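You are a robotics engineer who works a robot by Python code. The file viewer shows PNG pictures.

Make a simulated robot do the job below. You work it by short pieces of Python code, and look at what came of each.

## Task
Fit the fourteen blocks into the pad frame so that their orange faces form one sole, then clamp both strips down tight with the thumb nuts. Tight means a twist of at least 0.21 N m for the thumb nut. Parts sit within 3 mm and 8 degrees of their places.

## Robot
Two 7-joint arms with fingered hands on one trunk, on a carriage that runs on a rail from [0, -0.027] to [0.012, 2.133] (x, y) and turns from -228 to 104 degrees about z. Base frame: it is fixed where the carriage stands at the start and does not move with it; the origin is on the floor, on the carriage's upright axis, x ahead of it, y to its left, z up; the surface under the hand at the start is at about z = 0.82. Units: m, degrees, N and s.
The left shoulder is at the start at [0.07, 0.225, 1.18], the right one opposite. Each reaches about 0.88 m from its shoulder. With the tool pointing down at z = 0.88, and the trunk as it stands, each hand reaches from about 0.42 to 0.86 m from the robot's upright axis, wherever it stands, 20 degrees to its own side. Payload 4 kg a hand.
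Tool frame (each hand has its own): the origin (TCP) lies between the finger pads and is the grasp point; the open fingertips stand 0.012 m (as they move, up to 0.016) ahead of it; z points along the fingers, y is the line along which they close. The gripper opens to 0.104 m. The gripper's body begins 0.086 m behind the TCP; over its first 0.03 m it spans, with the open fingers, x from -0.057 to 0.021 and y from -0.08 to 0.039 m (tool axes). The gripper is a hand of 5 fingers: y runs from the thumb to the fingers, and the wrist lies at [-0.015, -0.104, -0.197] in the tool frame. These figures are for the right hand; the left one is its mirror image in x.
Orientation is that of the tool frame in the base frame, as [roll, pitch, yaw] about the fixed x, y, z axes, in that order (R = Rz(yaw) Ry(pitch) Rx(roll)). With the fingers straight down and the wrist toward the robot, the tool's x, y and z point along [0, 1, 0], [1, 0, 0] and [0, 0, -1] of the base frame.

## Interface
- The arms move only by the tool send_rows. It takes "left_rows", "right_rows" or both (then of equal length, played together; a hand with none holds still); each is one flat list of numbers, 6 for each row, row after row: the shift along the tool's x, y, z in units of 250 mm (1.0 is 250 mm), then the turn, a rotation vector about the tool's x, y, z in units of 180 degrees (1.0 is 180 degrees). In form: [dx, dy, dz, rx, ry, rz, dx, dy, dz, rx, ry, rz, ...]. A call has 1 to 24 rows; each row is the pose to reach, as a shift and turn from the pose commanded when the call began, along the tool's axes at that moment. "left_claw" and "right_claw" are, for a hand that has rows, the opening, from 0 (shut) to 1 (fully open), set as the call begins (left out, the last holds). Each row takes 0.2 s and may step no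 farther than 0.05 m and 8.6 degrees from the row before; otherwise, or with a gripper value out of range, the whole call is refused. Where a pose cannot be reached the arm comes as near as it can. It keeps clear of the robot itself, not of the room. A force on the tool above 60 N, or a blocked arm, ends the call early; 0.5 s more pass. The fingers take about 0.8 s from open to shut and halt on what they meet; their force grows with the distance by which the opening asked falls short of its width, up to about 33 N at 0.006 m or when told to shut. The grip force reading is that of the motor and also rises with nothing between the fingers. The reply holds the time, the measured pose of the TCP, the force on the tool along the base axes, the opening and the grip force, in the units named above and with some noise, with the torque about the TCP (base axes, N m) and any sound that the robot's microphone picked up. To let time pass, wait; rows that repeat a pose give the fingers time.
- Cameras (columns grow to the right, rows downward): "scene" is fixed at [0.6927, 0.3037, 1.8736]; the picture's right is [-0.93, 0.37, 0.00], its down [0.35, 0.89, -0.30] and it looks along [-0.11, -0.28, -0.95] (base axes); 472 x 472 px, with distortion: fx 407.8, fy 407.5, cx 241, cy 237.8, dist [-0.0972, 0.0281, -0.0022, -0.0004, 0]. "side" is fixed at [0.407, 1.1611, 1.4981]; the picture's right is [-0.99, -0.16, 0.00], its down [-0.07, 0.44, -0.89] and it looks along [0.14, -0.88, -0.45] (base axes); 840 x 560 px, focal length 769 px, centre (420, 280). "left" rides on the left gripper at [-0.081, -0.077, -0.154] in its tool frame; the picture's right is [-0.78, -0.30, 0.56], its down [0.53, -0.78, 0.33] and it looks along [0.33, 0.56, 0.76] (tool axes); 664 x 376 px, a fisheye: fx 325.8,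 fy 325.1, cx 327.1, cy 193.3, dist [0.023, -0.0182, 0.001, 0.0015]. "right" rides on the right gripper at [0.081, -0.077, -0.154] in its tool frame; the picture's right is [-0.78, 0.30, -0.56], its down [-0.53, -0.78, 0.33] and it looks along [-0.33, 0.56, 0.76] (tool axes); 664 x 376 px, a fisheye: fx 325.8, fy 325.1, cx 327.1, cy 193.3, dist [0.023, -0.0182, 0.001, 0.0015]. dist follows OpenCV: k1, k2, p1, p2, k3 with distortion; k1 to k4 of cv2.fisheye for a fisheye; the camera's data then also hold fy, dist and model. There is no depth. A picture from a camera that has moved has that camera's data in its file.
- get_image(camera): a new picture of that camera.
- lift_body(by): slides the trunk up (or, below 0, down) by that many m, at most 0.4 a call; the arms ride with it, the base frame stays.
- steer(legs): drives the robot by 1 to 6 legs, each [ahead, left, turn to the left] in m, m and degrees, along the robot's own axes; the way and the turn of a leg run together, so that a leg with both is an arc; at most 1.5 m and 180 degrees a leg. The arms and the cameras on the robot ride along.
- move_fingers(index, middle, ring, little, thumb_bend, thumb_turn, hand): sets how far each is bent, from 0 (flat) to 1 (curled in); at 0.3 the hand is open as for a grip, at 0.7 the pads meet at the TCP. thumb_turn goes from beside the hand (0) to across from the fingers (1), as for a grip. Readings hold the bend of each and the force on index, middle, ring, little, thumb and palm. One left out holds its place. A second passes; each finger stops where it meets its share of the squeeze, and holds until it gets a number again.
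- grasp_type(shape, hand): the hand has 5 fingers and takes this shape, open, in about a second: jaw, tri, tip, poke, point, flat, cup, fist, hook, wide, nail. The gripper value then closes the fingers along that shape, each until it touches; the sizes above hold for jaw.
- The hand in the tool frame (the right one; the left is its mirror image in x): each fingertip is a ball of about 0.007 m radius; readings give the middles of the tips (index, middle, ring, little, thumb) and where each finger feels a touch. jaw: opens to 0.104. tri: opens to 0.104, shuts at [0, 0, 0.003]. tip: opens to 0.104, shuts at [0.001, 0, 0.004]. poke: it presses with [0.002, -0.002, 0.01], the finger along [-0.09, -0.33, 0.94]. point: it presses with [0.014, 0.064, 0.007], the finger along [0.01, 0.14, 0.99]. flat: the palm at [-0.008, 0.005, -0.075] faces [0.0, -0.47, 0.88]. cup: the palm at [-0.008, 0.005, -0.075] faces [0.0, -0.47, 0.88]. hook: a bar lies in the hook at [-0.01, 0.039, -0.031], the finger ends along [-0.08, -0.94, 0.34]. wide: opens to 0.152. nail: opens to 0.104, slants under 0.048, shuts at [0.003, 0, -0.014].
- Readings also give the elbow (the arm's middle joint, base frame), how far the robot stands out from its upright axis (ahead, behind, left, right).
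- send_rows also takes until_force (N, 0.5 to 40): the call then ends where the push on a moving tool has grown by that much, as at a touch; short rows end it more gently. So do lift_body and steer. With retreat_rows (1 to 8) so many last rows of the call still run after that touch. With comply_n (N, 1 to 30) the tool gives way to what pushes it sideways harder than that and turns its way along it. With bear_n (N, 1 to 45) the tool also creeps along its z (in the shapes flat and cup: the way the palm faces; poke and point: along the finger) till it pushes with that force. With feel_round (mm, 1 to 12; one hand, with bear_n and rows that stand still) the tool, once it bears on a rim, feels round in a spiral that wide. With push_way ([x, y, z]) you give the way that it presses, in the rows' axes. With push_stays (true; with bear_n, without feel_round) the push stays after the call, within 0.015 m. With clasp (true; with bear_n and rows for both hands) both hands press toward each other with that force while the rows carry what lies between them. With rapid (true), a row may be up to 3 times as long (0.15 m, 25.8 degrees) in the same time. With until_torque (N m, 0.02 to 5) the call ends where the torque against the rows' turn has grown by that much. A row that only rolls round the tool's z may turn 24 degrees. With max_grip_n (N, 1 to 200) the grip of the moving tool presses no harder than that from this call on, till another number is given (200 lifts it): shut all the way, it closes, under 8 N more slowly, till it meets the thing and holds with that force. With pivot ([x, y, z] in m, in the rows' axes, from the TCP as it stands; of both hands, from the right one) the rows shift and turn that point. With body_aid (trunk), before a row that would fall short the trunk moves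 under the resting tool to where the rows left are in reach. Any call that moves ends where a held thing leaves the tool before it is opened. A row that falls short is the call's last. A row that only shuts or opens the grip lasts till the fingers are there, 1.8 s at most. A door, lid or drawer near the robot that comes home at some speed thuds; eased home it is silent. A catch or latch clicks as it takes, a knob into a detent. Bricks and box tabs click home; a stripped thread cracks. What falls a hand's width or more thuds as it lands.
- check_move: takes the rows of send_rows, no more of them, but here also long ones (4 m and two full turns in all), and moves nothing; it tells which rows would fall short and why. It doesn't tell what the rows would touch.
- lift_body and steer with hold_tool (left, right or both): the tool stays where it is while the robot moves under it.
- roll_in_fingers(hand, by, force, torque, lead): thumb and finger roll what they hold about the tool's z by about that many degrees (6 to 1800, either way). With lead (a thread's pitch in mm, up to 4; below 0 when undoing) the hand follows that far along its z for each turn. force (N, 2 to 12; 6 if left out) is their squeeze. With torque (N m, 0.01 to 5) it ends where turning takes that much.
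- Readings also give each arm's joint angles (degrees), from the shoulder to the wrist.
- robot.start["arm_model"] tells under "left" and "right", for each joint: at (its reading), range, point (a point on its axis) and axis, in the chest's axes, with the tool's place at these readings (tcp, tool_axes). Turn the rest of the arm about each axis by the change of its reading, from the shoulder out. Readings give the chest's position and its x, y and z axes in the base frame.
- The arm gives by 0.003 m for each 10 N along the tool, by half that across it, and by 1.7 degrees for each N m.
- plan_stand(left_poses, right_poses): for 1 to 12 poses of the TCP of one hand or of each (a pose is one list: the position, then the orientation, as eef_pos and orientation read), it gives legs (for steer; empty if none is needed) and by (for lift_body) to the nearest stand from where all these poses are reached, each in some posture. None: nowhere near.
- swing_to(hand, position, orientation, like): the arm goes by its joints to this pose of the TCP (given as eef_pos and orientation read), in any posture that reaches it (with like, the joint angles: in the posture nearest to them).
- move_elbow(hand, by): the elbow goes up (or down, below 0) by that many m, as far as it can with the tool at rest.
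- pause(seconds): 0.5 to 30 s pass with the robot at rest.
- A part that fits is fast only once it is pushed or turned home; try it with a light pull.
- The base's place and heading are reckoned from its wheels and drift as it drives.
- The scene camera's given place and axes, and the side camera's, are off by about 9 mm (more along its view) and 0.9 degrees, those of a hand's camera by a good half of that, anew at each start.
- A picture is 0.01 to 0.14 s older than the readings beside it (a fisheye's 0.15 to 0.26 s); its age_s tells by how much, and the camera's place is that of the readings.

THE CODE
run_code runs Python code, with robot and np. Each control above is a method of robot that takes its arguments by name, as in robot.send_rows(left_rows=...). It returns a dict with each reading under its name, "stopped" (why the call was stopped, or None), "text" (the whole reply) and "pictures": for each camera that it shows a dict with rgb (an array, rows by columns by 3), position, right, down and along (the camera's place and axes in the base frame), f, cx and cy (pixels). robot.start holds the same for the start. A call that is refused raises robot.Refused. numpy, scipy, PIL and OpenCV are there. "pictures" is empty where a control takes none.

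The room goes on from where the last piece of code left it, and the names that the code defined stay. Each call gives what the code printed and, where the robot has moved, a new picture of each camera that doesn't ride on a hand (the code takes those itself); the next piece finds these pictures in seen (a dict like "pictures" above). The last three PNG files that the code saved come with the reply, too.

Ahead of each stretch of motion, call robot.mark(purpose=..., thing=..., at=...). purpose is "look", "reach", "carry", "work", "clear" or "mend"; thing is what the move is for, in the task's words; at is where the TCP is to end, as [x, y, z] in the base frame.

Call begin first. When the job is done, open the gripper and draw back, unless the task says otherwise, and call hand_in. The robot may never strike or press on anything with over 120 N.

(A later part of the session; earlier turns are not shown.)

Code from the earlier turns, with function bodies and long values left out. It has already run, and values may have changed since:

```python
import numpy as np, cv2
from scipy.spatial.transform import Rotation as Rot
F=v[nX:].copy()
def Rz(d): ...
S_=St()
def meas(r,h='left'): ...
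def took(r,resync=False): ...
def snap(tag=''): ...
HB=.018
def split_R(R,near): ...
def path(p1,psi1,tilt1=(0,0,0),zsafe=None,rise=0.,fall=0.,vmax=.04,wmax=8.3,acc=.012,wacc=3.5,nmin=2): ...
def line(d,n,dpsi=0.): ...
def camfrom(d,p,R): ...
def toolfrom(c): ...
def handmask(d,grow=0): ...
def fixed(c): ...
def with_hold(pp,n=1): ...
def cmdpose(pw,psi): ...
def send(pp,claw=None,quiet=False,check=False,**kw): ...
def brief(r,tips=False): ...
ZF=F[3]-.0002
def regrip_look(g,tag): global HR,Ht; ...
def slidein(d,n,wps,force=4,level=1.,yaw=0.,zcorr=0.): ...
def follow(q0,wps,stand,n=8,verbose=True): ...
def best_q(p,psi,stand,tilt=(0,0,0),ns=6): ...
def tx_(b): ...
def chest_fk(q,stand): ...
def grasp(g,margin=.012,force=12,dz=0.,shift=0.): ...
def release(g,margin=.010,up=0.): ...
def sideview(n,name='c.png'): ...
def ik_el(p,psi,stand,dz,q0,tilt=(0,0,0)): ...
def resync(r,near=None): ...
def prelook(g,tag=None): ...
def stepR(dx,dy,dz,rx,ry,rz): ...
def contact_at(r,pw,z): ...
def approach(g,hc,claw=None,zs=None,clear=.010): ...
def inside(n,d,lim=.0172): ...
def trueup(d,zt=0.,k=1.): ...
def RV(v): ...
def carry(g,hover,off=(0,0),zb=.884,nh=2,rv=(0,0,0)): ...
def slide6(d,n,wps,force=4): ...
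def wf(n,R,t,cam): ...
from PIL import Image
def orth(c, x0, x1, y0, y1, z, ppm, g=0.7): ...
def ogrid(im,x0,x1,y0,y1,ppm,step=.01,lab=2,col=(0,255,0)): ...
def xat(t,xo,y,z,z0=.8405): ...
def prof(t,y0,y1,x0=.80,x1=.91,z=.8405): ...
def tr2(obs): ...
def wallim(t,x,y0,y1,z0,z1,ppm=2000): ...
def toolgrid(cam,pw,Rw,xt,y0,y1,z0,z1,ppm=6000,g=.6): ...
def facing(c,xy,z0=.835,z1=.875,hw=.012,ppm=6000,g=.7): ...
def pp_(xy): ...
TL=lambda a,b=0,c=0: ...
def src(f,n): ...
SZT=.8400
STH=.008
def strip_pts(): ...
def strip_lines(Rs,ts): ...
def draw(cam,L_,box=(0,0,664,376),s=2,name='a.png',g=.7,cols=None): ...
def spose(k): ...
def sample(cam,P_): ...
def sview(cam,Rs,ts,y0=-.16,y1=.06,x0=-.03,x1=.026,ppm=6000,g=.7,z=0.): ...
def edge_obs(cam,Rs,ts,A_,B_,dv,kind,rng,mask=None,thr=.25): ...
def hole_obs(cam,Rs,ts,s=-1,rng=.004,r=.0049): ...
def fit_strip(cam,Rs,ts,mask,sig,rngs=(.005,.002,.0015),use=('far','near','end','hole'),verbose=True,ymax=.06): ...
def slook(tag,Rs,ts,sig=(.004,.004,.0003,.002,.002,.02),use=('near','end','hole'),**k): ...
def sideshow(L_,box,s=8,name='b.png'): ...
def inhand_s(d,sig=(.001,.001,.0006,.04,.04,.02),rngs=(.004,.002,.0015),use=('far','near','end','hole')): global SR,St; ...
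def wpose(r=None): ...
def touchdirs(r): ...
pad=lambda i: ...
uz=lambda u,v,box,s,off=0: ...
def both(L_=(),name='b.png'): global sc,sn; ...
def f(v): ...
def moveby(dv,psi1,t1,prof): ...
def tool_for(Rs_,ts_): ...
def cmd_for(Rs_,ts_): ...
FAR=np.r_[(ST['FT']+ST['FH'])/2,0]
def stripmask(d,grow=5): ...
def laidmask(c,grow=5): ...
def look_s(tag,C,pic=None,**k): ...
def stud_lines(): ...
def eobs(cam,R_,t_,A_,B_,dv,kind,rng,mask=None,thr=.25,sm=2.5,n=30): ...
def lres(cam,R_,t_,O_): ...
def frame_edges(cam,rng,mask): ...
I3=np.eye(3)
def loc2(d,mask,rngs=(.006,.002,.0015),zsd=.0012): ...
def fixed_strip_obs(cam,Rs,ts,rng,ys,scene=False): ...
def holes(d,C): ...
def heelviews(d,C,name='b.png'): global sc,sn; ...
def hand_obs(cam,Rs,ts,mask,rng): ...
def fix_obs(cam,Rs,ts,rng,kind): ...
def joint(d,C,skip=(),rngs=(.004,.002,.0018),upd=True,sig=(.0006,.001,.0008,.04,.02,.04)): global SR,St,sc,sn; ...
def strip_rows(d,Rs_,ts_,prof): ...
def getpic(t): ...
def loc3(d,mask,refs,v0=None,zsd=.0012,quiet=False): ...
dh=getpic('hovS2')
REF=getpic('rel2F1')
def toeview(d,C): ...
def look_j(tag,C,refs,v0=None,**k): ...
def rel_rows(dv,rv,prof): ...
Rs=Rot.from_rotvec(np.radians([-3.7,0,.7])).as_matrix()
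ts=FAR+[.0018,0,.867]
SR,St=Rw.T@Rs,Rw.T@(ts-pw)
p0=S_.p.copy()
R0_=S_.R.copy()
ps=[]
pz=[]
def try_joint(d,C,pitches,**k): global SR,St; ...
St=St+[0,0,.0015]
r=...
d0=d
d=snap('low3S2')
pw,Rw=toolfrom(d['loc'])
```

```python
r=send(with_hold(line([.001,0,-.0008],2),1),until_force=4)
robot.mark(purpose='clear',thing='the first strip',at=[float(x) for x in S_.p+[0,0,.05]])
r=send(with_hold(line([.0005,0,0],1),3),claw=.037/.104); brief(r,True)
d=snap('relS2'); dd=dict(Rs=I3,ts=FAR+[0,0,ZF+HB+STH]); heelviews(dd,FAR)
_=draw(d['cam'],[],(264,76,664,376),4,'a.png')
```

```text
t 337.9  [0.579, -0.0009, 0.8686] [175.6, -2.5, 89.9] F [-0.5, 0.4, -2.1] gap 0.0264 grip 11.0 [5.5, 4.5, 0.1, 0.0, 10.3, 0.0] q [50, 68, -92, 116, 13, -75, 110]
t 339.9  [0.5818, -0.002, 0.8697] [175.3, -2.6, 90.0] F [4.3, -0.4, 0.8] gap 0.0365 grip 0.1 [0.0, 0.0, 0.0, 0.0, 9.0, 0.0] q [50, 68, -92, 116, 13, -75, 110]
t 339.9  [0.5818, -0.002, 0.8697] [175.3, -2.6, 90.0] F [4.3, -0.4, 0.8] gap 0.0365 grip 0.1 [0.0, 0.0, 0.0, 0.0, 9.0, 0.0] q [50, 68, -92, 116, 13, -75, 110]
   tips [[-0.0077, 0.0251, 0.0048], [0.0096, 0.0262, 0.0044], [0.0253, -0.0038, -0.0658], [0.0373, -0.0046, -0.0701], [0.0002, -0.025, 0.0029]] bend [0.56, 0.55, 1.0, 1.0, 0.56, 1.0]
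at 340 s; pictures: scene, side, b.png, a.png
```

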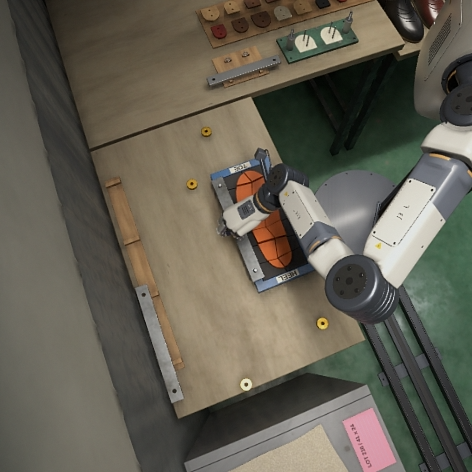

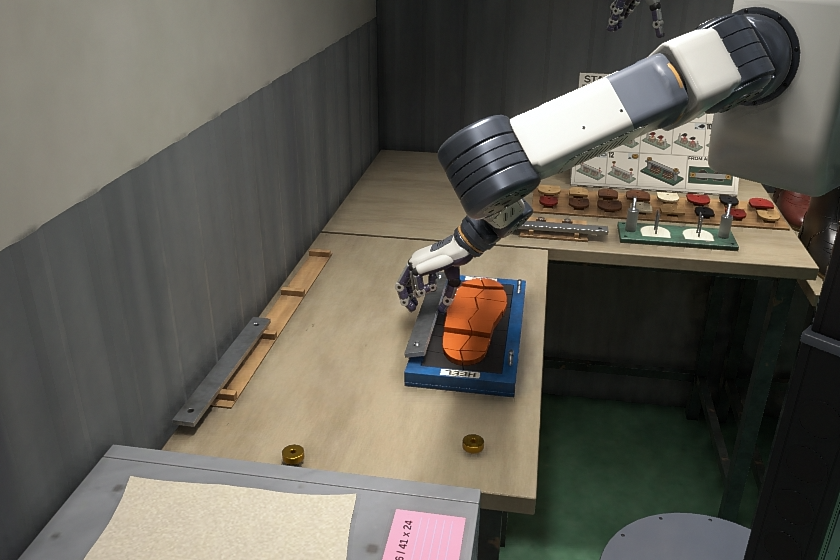

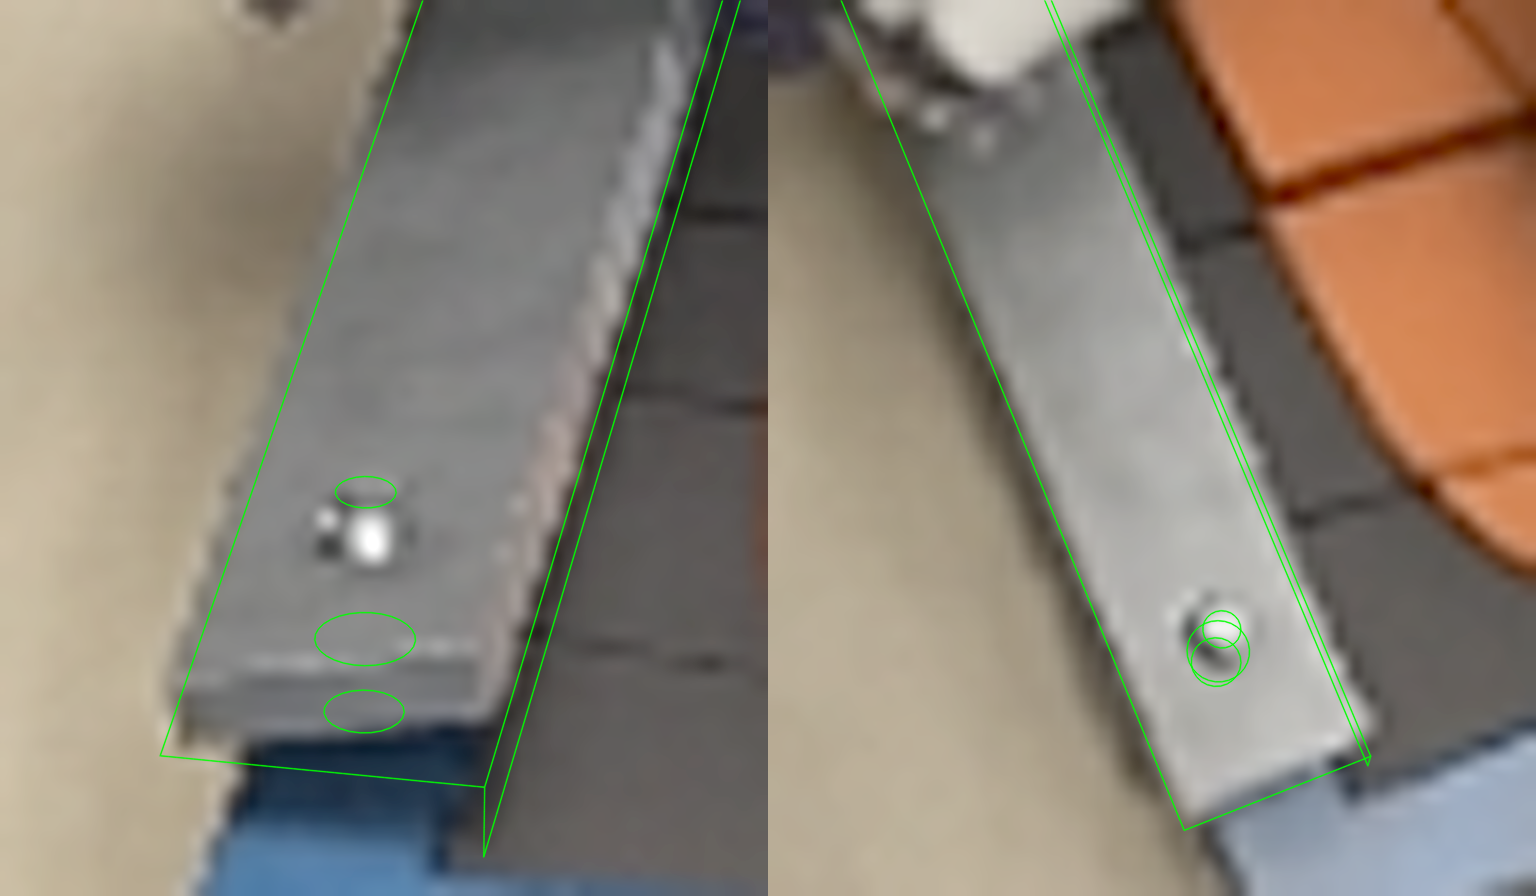

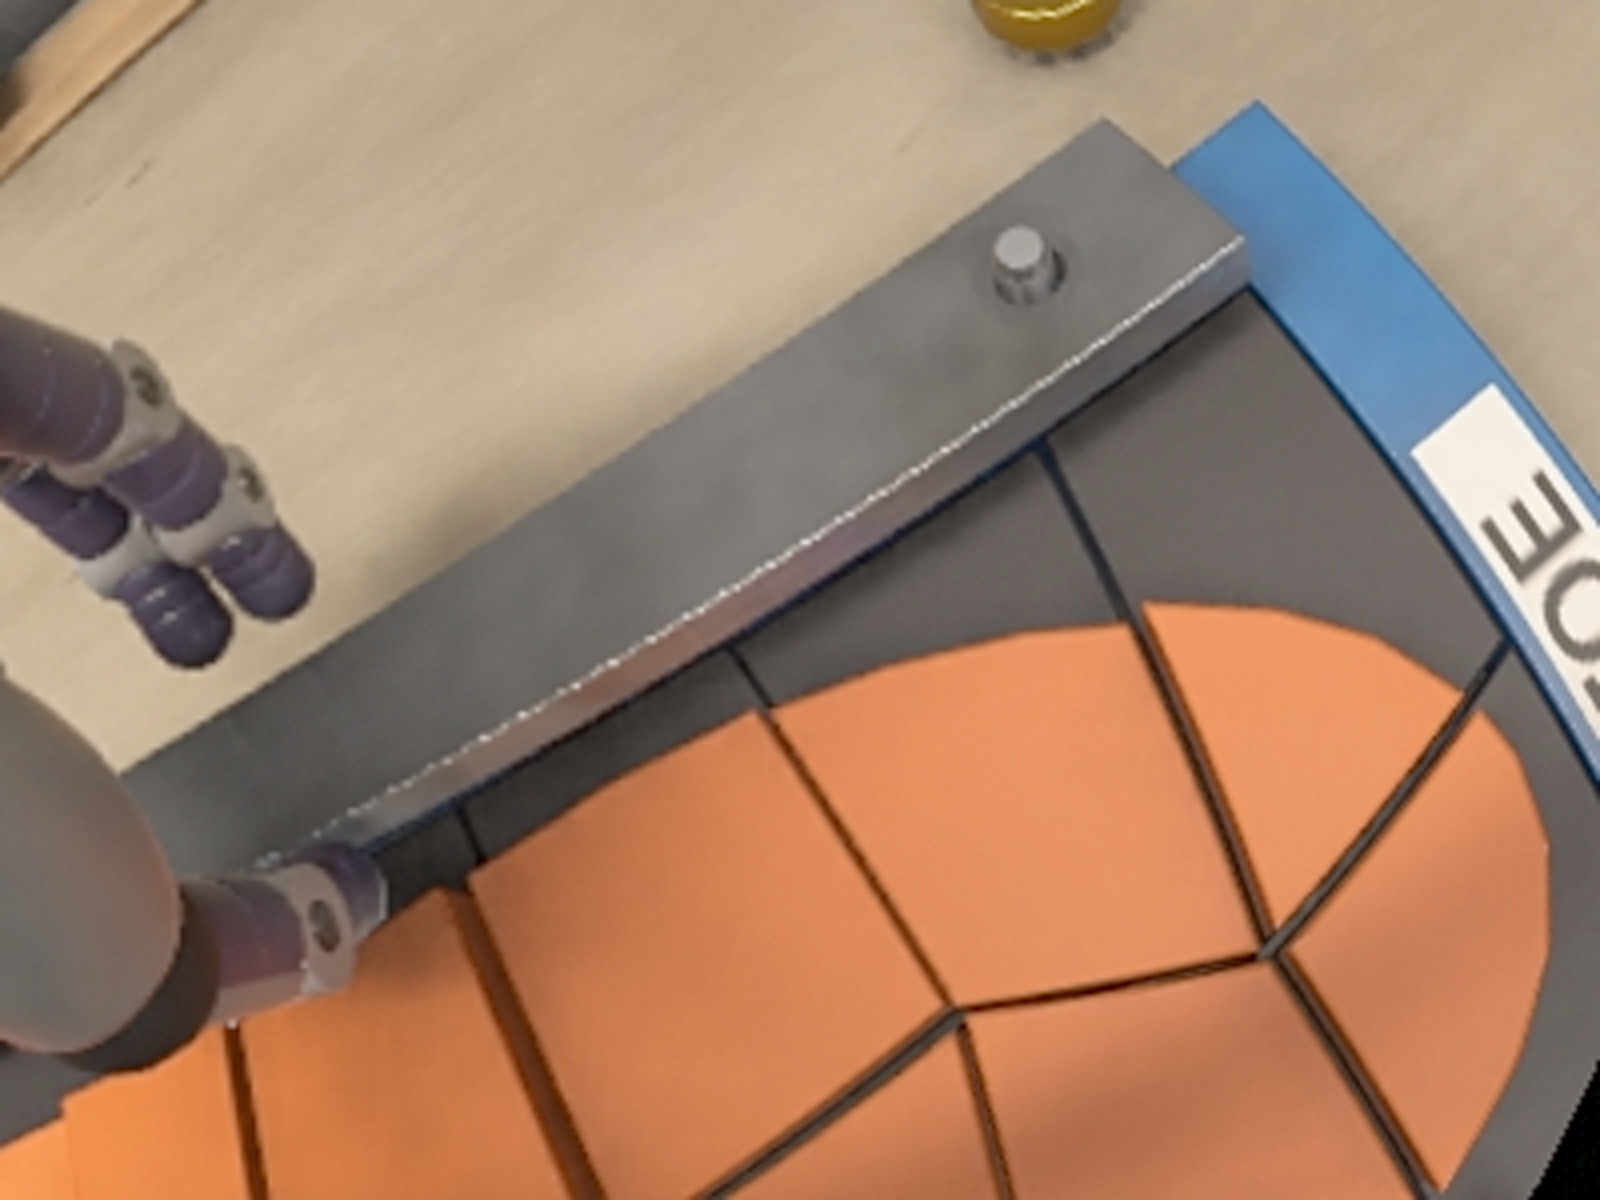

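```python
ps=[(S_.p+np.array([dx,0,dz])/1000,S_.R.copy()) for dx,dz in [(-.8,1.5),(-2,3.5),(-3,6),(-3.5,9),(-3.5,9),(-3.5,9)]]
r=send((ps,[S_.psi]*len(ps)),claw=.041/.104); brief(r,True)
d=snap('rel2S2'); heelviews(dd,FAR)
_=draw(d['cam'],[],(264,76,664,376),4,'a.png')
```

```text
t 341.6  [0.5759, 0.0003, 0.8786] [175.6, -2.6, 89.8] F [0.2, -0.9, -0.1] gap 0.0477 grip 0.0 [0.1, 0.0, 0.0, 0.0, 0.0, 0.0] q [50, 68, -92, 118, 13, -76, 110]
t 341.6  [0.5759, 0.0003, 0.8786] [175.6, -2.6, 89.8] F [0.2, -0.9, -0.1] gap 0.0477 grip 0.0 [0.1, 0.0, 0.0, 0.0, 0.0, 0.0] q [50, 68, -92, 118, 13, -76, 110]
   tips [[-0.0074, 0.027, 0.0042], [0.0091, 0.0282, 0.0031], [0.0249, -0.0077, -0.0548], [0.0362, -0.0082, -0.0627], [-0.0001, -0.038, 0.003]] bend [0.54, 0.54, 0.95, 0.96, 0.49, 1.0]
at 342 s; pictures: scene, side, b.png, a.png
```

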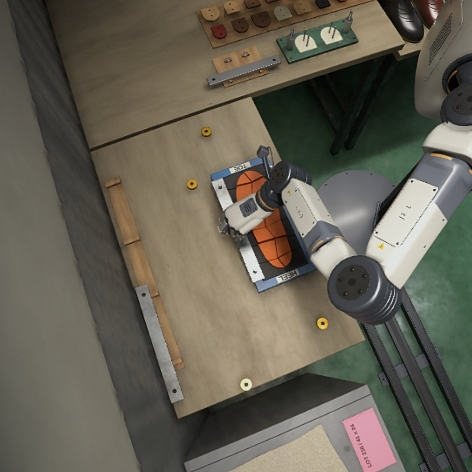

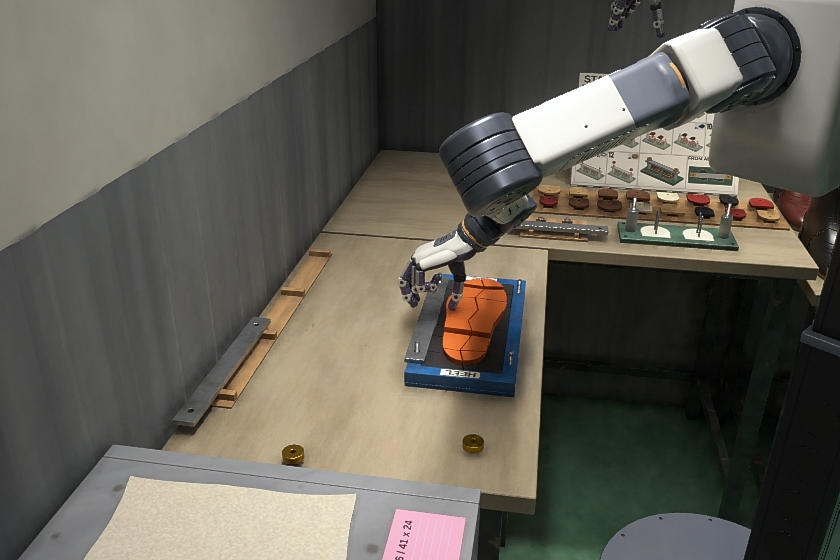

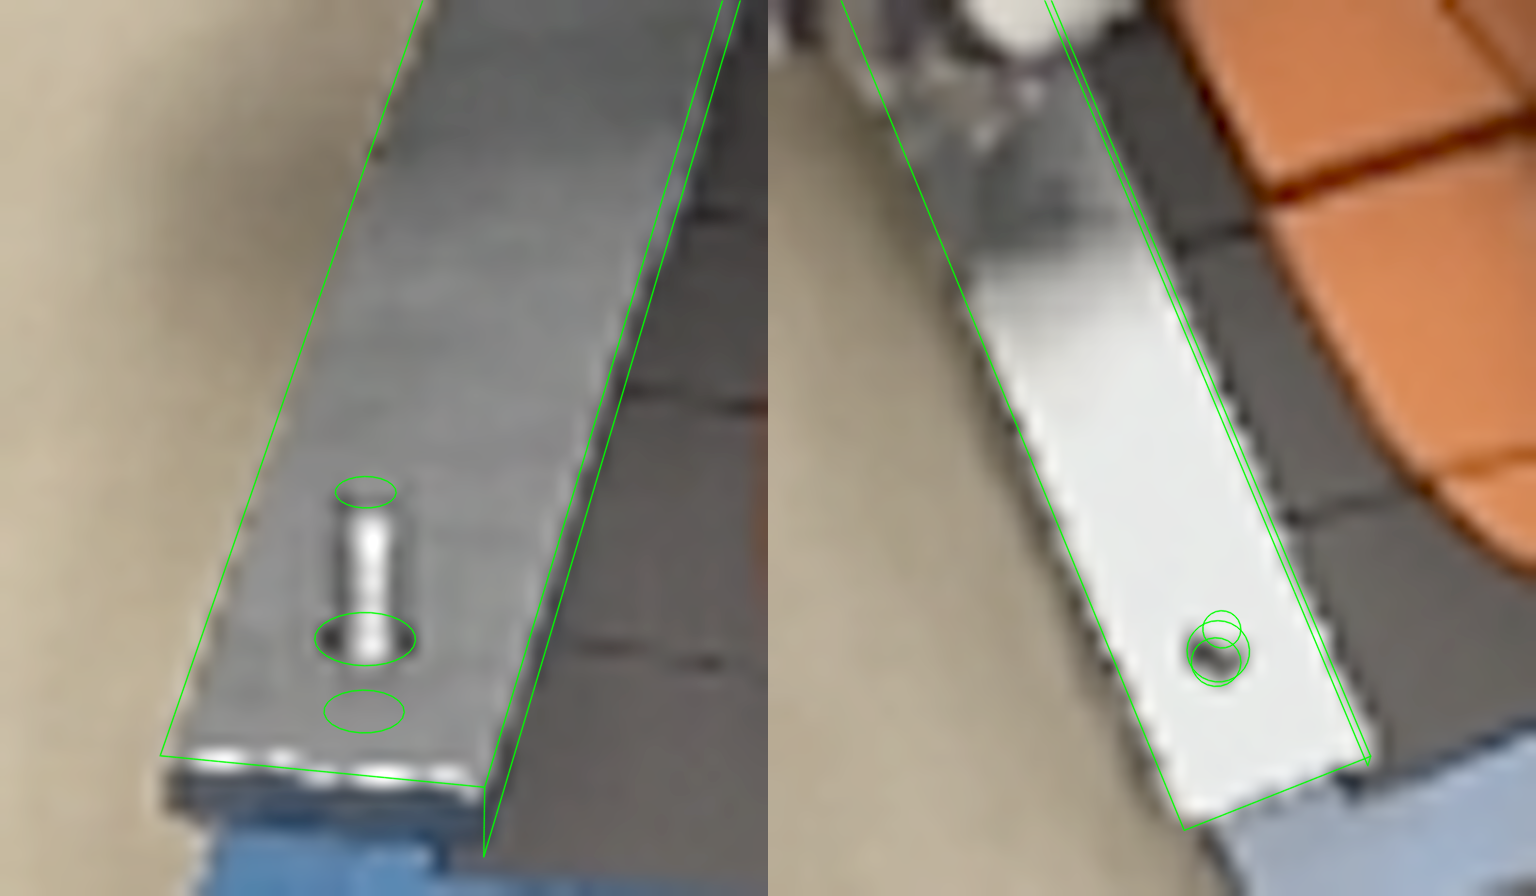

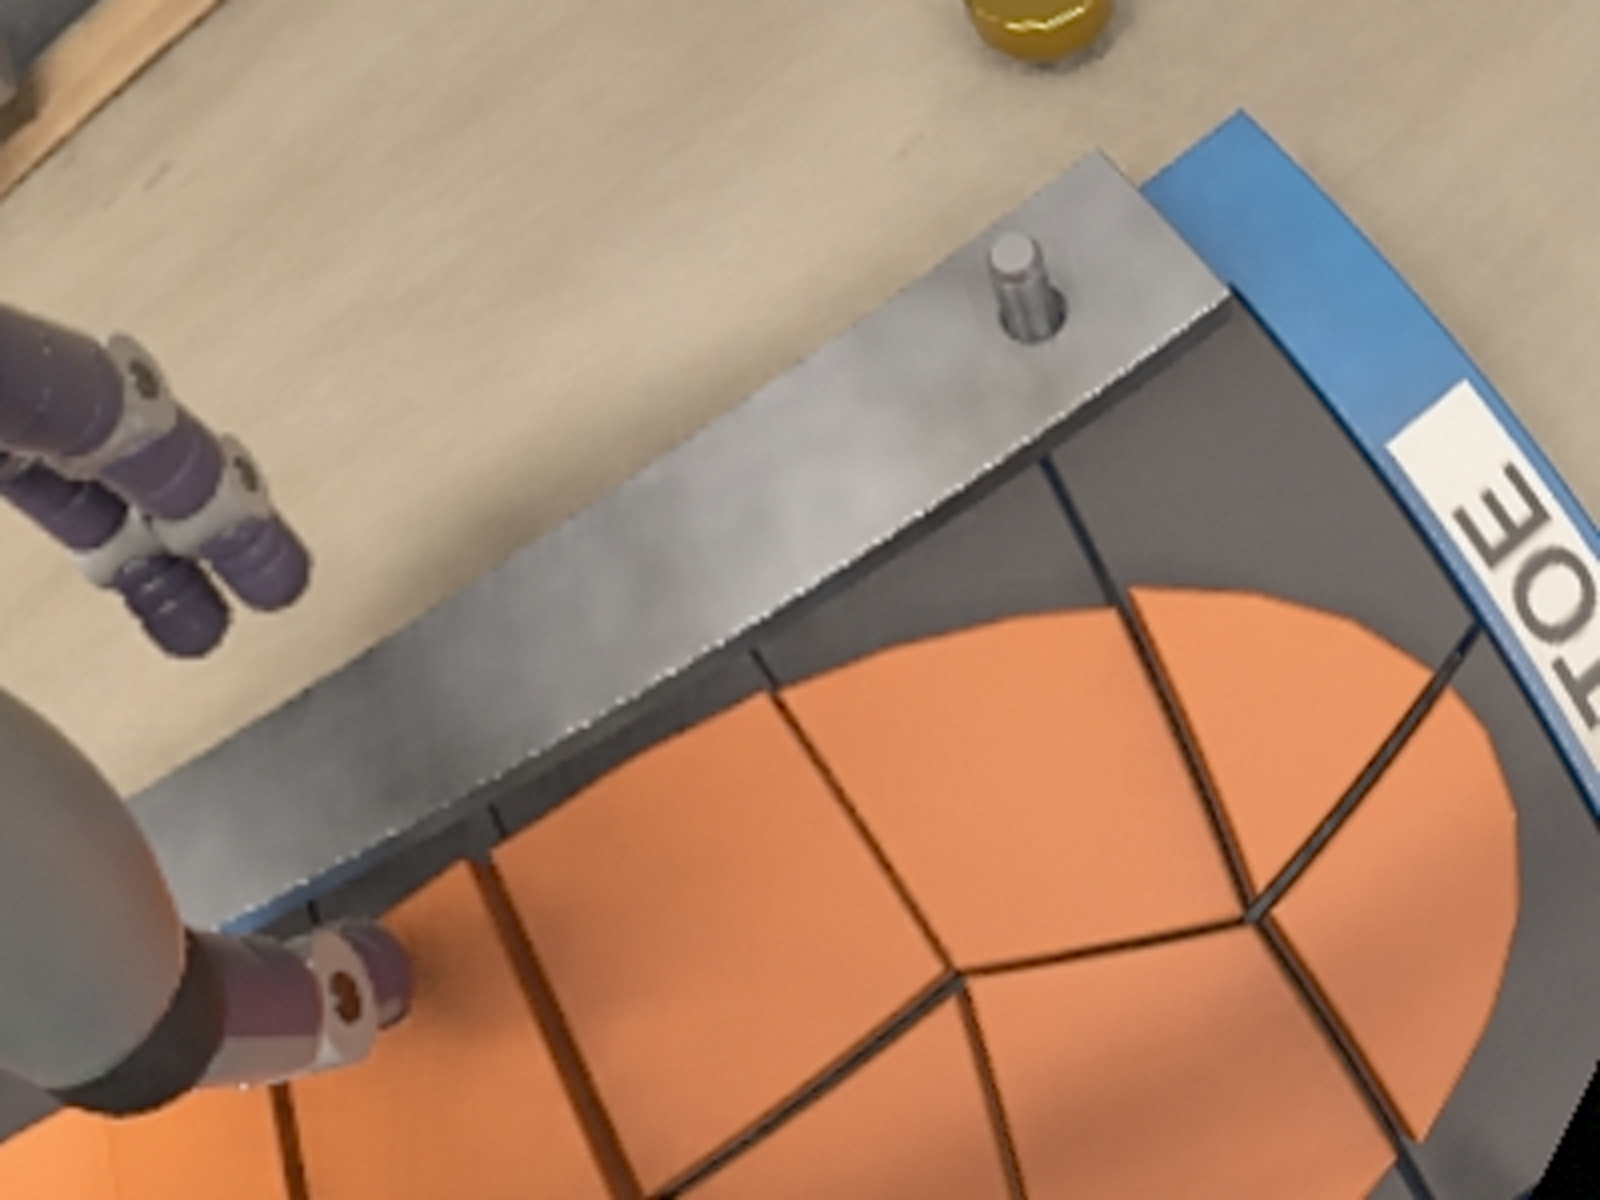

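```python
LAID=[FAR+[0,0,ZF+HB+STH]]
loc3(d,handmask(d,2)&laidmask(camfrom(d,*wpose()),4),[dh,REF],[.003,-.001,0,0,0,0])
r=send(path(S_.p+[.025,0,.045],S_.psi-5,TL(-5),rise=.025,acc=.016),claw=1.0)
robot.mark(purpose='reach',thing='the second strip',at=[.814,.198,.848])
r=took(robot.steer(legs=[[0,0,16.7]])); resync(r,S_.psi+16.7); brief(r,True)
print(r['robot x, y, heading'],r['chest position']); stand=(-.025,r['robot x, y, heading'][2],r['chest position'][2])
sn=fixed('scene'); sc=fixed('side')
Image.fromarray(np.vstack([ogrid(orth(k,.80,.91,.0,.38,.840,3500),.80,.91,.0,.38,3500) for k in (sc,sn)])).save('b.png')
```

```text
rel2S2 seen-meas [ 2.79 -2.21  0.09] [-0.01  0.02  0.11] sd [0.19 0.15 0.24] n 72 med 0.05
t 343.0  [0.6002, -0.0003, 0.9234] [174.7, -0.3, 84.8] F [-0.1, -0.1, 0.5] gap 0.0967 grip 0.1 [0.0, 0.0, 0.0, 0.0, 0.1, 0.0] q [54, 75, -90, 120, 16, -69, 103]
t 344.7  [0.5681, 0.1712, 0.9245] [174.6, -0.2, 101.6] F [-0.6, 0.8, -0.3] gap 0.0967 grip 0.1 [0.0, 0.0, 0.0, 0.0, 0.0, 0.0] q [54, 75, -90, 120, 16, -69, 103]
   tips [[-0.0076, 0.0564, 0.0032], [0.0084, 0.059, 0.0045], [0.0249, -0.0077, -0.0548], [0.0362, -0.0082, -0.0627], [0.0, -0.0595, 0.0012]] bend [0.31, 0.3, 0.95, 0.96, 0.35, 0.98]
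[-0.0012, -0.0238, -21.2] [-0.0005, -0.0253, 1.3137]
at 345 s; pictures: scene, side, b.png
```

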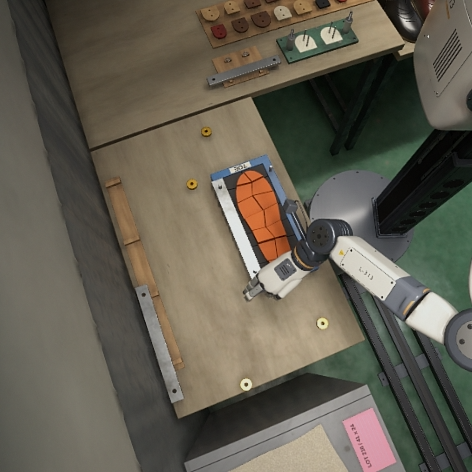

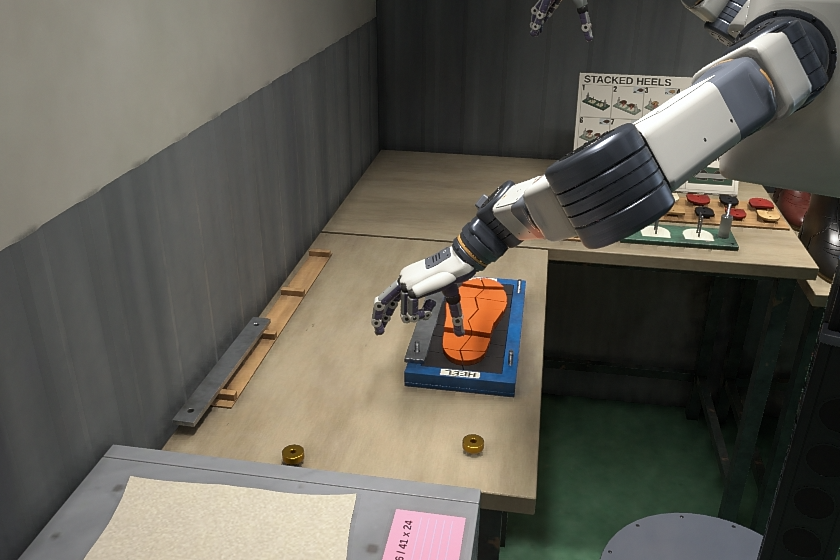

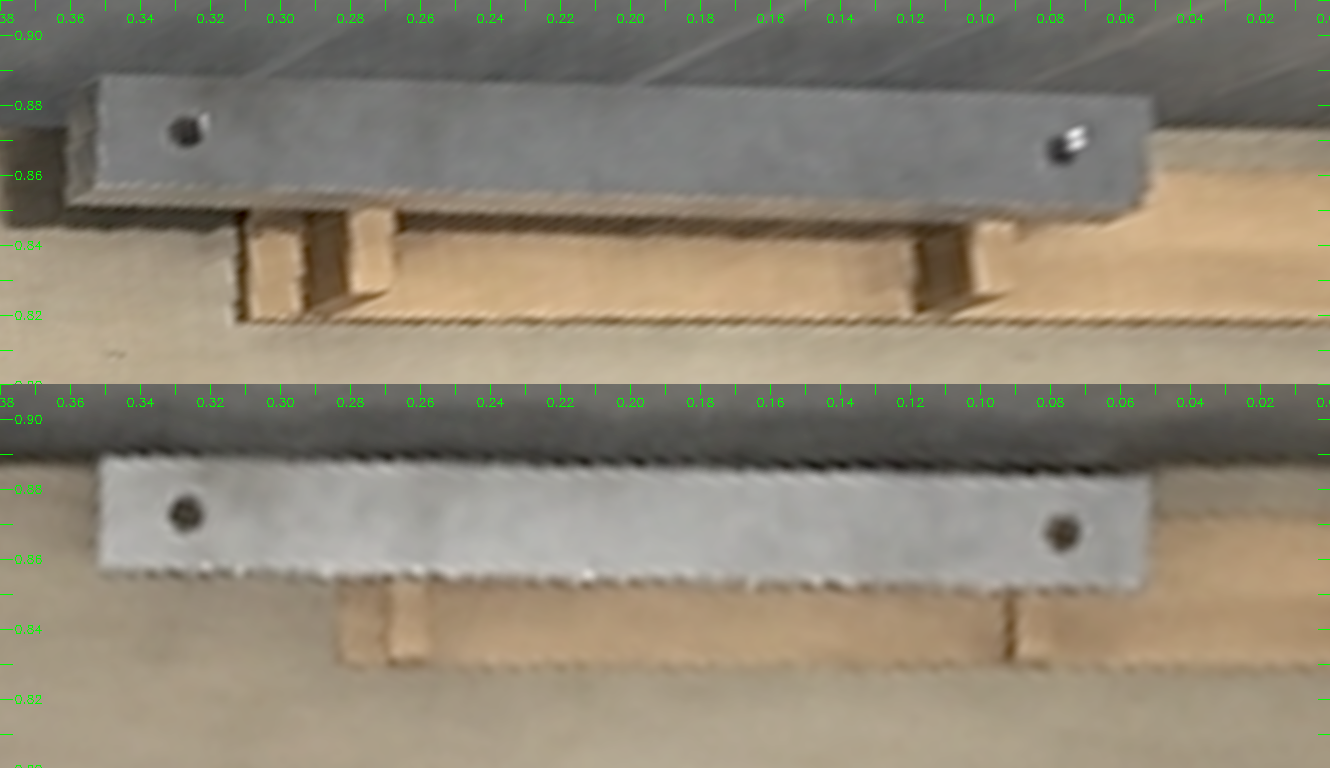

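```python
ZC=.0005
p,psi=cmdpose(np.array([.8115,.2015,.853]),-1.2)
pp=with_hold(path(p-S_.off*np.array([.5,.5,.5]),psi,TL(-7),fall=.02,acc=.014),2); print(len(pp[0]))
r=send(pp,check=True)
d=slook('preS1',Rz(-1.25),np.array([.8685,.2025,SZT]),use=('near','end','hole'))
d=slook('preS1',d['Rs'],d['ts'],use=('near','end','hole','far'),rngs=(.0015,.0015))
Image.fromarray(sview(d['c0'],d['Rs'],d['ts'])).save('a.png')
_=sideshow(strip_lines(Rz(-1.25),np.array([.8702,.2015,SZT])),(165,290,305,435),7)
```

```text
12
t 350.0  [0.8113, 0.1954, 0.8574] [173.3, 0.2, 88.8] F [1.1, -0.3, -0.3] gap 0.0967 grip 0.1 [0.1, 0.1, 0.0, 0.0, 0.1, 0.0] q [61, 50, -92, 54, 46, -25, 59]
   strip moved [ 1.36 -1.41 -0.02] [0.01 0.02 0.04] sd [0.27 0.15 0.29] [0.11 0.11 0.13]
    {'ridge': (15, 0.03, 0.05), 'end': (3, 0.1, 0.2)} hole (array([-0.25,  0.05,  0.  ]), np.float64(3.0))
   TCP [0.8118 0.1992 0.8529] strip [0.8698 0.2011 0.84  ] [ 0.01  0.02 -1.21] tips from strip (mm) [[-1.6, -10.6, 16.3], [1.1, 5.4, 15.3], [-116.9, -3.1, 4.7]]
   strip moved [-0.02 -0.5  -0.29] [ 0.05  0.11 -0.03] sd [0.27 0.15 0.28] [0.11 0.11 0.13]
    {'far': (11, -0.15, 0.09), 'ridge': (15, 0.13, 0.06), 'end': (3, 0.0, 0.15)} hole (array([-0.45,  0.05,  0.  ]), np.float64(3.0))
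   TCP [0.8118 0.1992 0.8529] strip [0.8698 0.2006 0.8397] [ 0.06  0.13 -1.24] tips from strip (mm) [[-1.6, -10.1, 16.6], [1.1, 5.9, 15.6], [-116.9, -2.6, 4.8]]
at 354 s; pictures: scene, side, a.png, b.png
```

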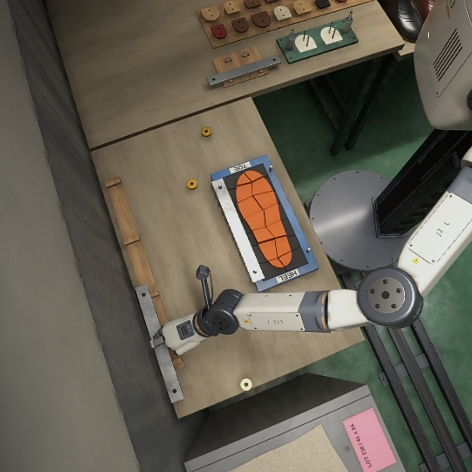

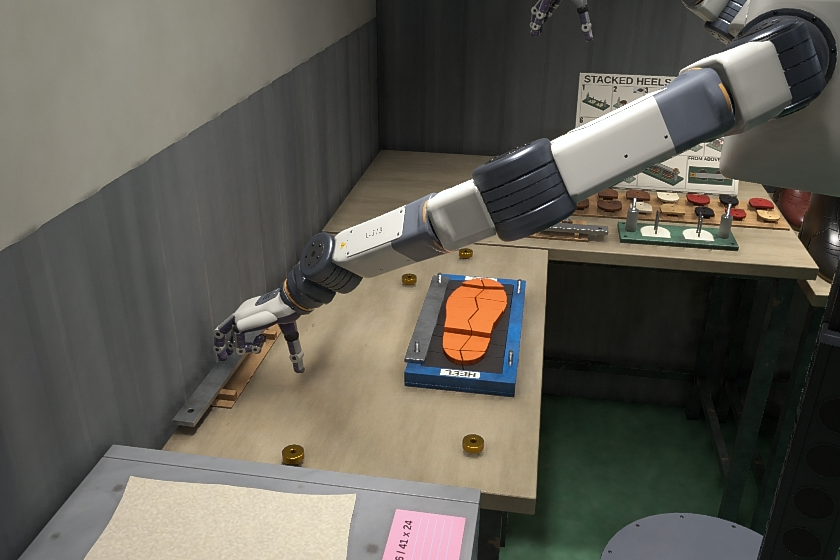

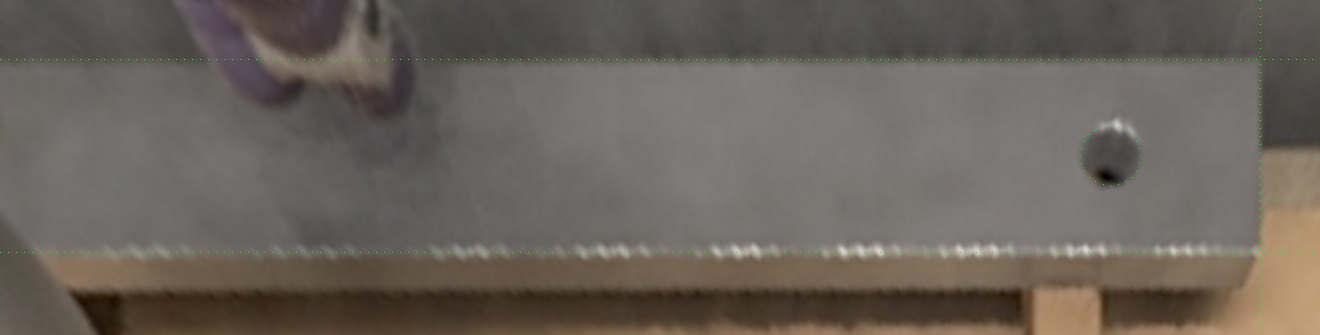

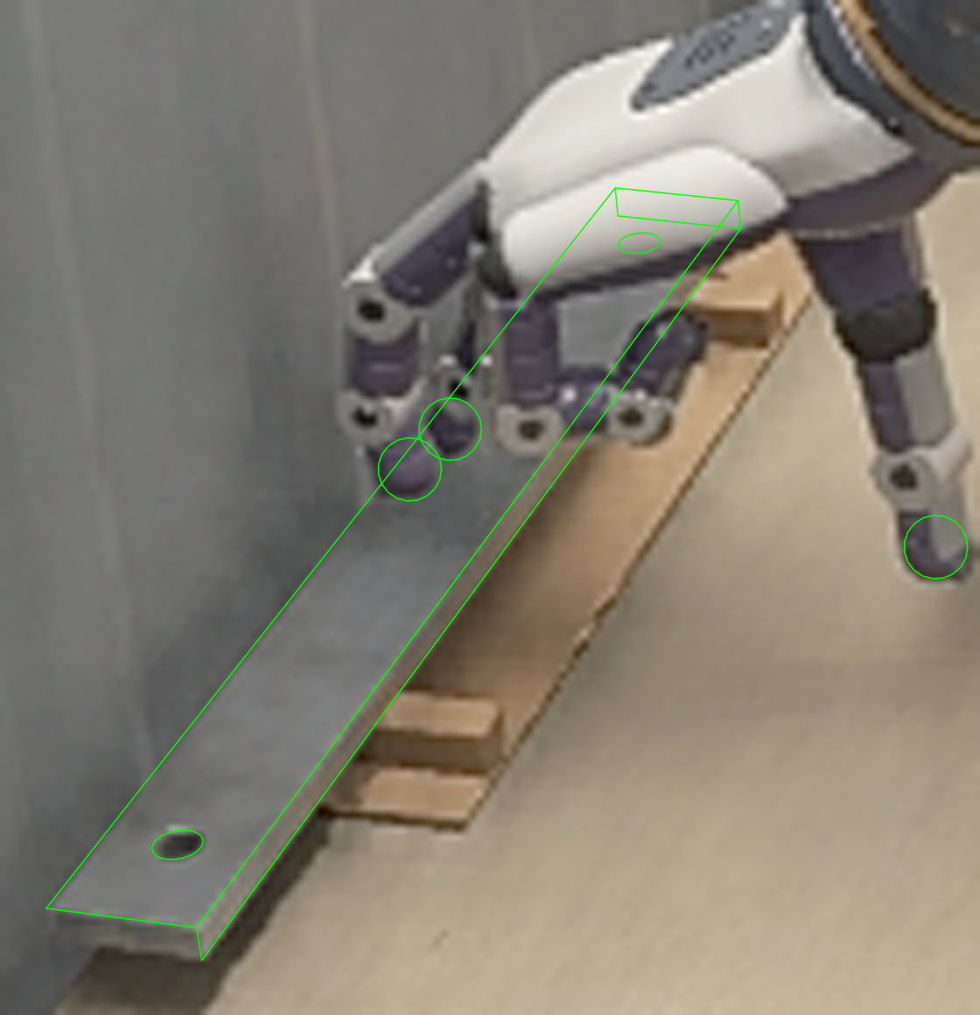

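```python
robot.mark(purpose='work',thing='the second strip',at=[.785,.198,.848])
r=send(rel_rows([.002*1000,2.,-12],[1.5,0,0],[(.6,.25),(1,.5),(1,.67),(1,.8),(1,.9),(1,1)]),until_force=2.5); brief(r,True); print(r.get('left_touch')); touchdirs(r)
d=slook('touchS1',d['Rs'],d['ts'],use=('near','end','hole'))
```

```text
t 355.8 STOP stopped in row 6 (left hand): the force on the tool changed by as much [0.8136, 0.1966, 0.8482] [173.2, -1.2, 88.9] F [-0.9, -0.2, -0.5] gap 0.0968 grip 0.0 [0.2, 0.4, 0.1, 0.0, 0.1, 0.0] q [60, 48, -92, 51, 44, -24, 59]
t 355.8 STOP stopped in row 6 (left hand): the force on the tool changed by as much [0.8136, 0.1966, 0.8482] [173.2, -1.2, 88.9] F [-0.9, -0.2, -0.5] gap 0.0968 grip 0.0 [0.2, 0.4, 0.1, 0.0, 0.1, 0.0] q [60, 48, -92, 51, 44, -24, 59]
   tips [[-0.0076, 0.0564, 0.0032], [0.0089, 0.0602, 0.0043], [0.0249, -0.0077, -0.0548], [0.0362, -0.0082, -0.0627], [0.0, -0.0595, 0.0012]] bend [0.31, 0.3, 0.95, 0.96, 0.35, 0.98]
[None, [0.004, 0.0621, 0.0112], None, None, None]
   finger 1 touch from ball centre (world mm) [ 2.6 -4.8 -6.7] elev -51.0
   strip moved [ 0.58 -0.38  0.04] [-0.02  0.02  0.09] sd [0.29 0.2  0.29] [0.11 0.11 0.14]
    {'ridge': (15, 0.03, 0.07), 'end': (3, 0.16, 0.08)} hole (array([-0.45,  0.25,  0.  ]), np.float64(3.0))
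   TCP [0.8141 0.2004 0.8437] strip [0.8704 0.2002 0.8397] [ 0.04  0.15 -1.15] tips from strip (mm) [[0.1, -8.5, 7.3], [4.0, 8.0, 7.0], [-115.2, -0.7, -4.6]]
at 356 s; pictures: scene, side
```

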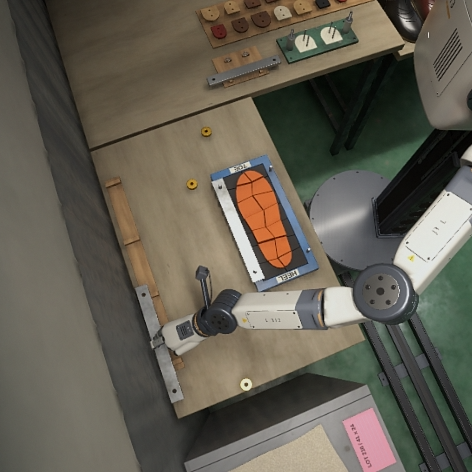

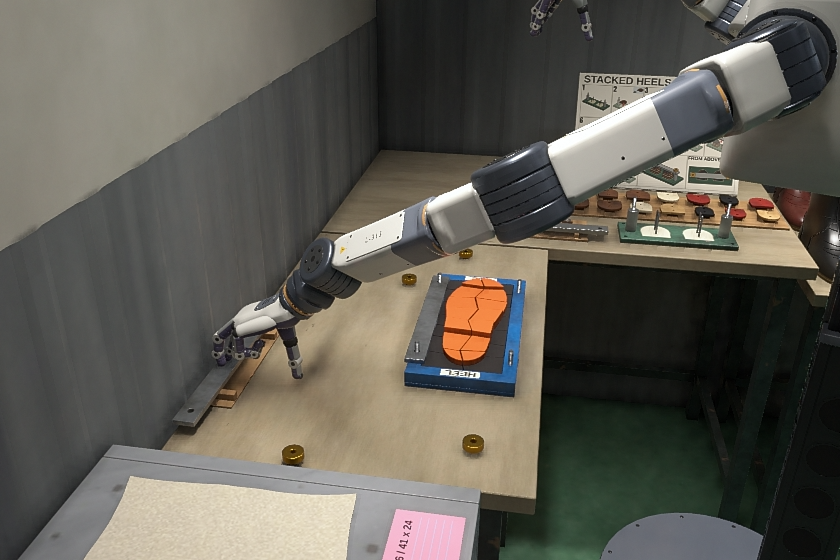

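```python
ps=[(S_.p+np.array([-a,0,-b])/1000,S_.R.copy()) for a,b in [(0,1),(0,1.3),(1.5,1.3),(4.5,1.3),(8.5,1.3),(12,1.3),(14,1.3),(14,1.3),(14,1.3)]]
r=send((ps,[S_.psi]*len(ps)),bear_n=4); brief(r,True); print(r.get('left_touch'),r.get('left_mean force')); touchdirs(r)
sn=fixed('scene'); sc=fixed('side')
def racks(): 
    global sc,sn
    sn=fixed('scene'); sc=fixed('side')
    Image.fromarray(np.vstack([ogrid(orth(k,.80,.91,.0,.38,.840,3500),.80,.91,.0,.38,3500) for k in (sc,sn)])).save('b.png')
racks()
```

```text
t 360.6  [0.8023, 0.1977, 0.8466] [172.3, -1.2, 88.9] F [2.2, -0.6, 5.0] gap 0.0954 grip 0.1 [0.1, 5.1, 0.1, 0.0, 0.0, 0.1] q [58, 50, -90, 56, 38, -26, 64]
t 360.6  [0.8023, 0.1977, 0.8466] [172.3, -1.2, 88.9] F [2.2, -0.6, 5.0] gap 0.0954 grip 0.1 [0.1, 5.1, 0.1, 0.0, 0.0, 0.1] q [58, 50, -90, 56, 38, -26, 64]
   tips [[-0.0098, 0.0577, 0.0036], [0.0081, 0.0608, 0.0039], [0.0249, -0.0077, -0.0548], [0.0362, -0.0082, -0.0627], [0.0, -0.0595, 0.0012]] bend [0.31, 0.29, 0.95, 0.96, 0.35, 0.97]
[None, [0.006, 0.0626, 0.0119], None, None, None] [1.5, 0.24, 4.94]
   finger 1 touch from ball centre (world mm) [ 2.8 -2.  -7.7] elev -66.0
at 362 s; pictures: scene, side, b.png
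```

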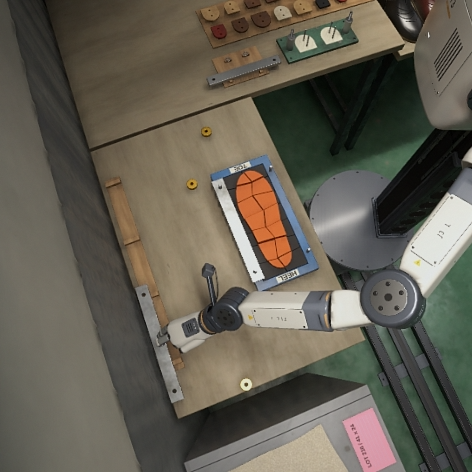

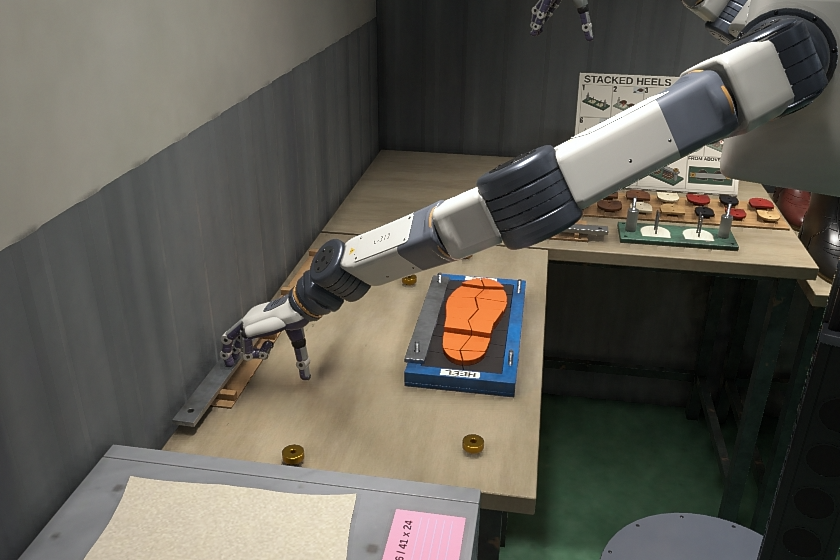

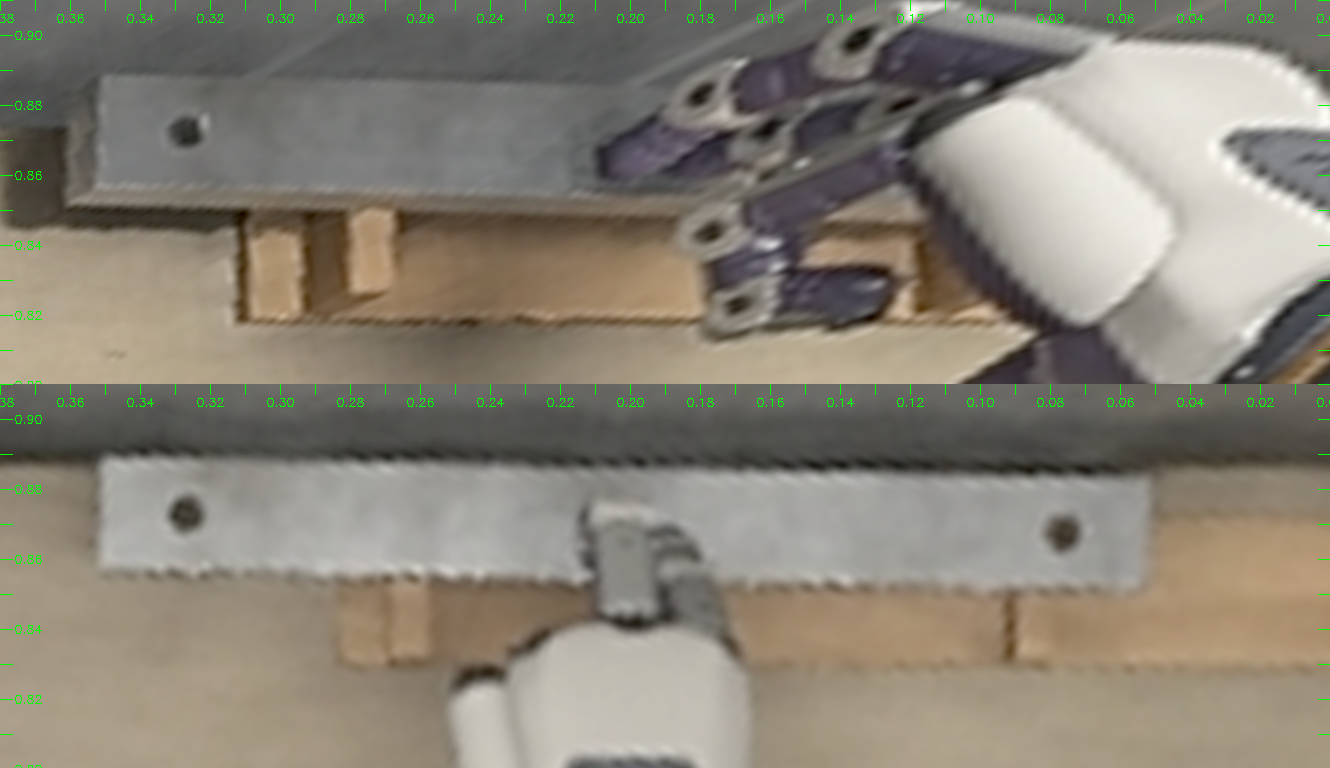

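```python
robot.mark(purpose='mend',thing='the second strip',at=[.79,.198,.838])
print(S_.p,meas(S_.r)[0],S_.off,split_R(S_.R,S_.psi))
r=send(moveby(np.array([-.008,0,.007]),-1.1,TL(-3,1.2),[(0,.5,.1),(.5,.9,.55),(1,1,1)]))
r=took(robot.move_fingers(index=.17,middle=.17,thumb_bend=.55,hand='left')); brief(r,True)
d=slook('flatS1',d['Rs'],d['ts'],use=('near','end','hole'))
_=sideshow(strip_lines(Rz(-1.25),np.array([.8702,.2015,SZT])),(165,290,305,435),7)
```

```text
[0.8015 0.1993 0.8446] [0.8023 0.1977 0.8466] [ 0.0008 -0.0016  0.002 ] (np.float64(-1.2622340707290327), array([-0.1344,  0.0211, -0.0014]))
t 363.4  [0.7915, 0.1978, 0.8506] [177.9, -1.5, 88.6] F [-1.4, -0.4, 0.4] gap 0.0941 grip 0.0 [0.3, 0.5, 0.0, 0.1, 0.0, 0.1] q [62, 51, -92, 56, 51, -29, 53]
t 364.9  [0.7914, 0.1974, 0.851] [177.9, -1.5, 88.6] F [0.4, -0.9, -0.3] gap 0.086 grip 0.2 [0.0, 0.1, 0.0, 0.0, 0.0, 0.0] q [62, 50, -92, 56, 51, -29, 53]
   tips [[-0.0077, 0.0709, -0.0028], [0.0102, 0.0768, -0.0014], [0.0249, -0.0077, -0.0548], [0.0362, -0.0082, -0.0627], [-0.0053, -0.0303, 0.0041]] bend [0.21, 0.2, 0.95, 0.96, 0.58, 0.97]
   strip moved [1.   0.64 0.06] [-0.03 -0.01  1.15] sd [0.3  0.26 0.3 ] [0.11 0.11 0.14]
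    {'ridge': (15, -0.02, 0.05), 'end': (3, -0.26, 0.51)} hole (array([1.05, 1.45, 0.  ]), np.float64(1.6))
   TCP [0.7919 0.2012 0.8465] strip [0.8714 0.2008 0.8398] [0.01 0.14 0.  ] tips from strip (mm) [[-9.0, -9.1, 11.9], [-2.6, 8.6, 11.2], [-109.7, -4.0, 1.1]]
at 365 s; pictures: scene, side, b.png
```

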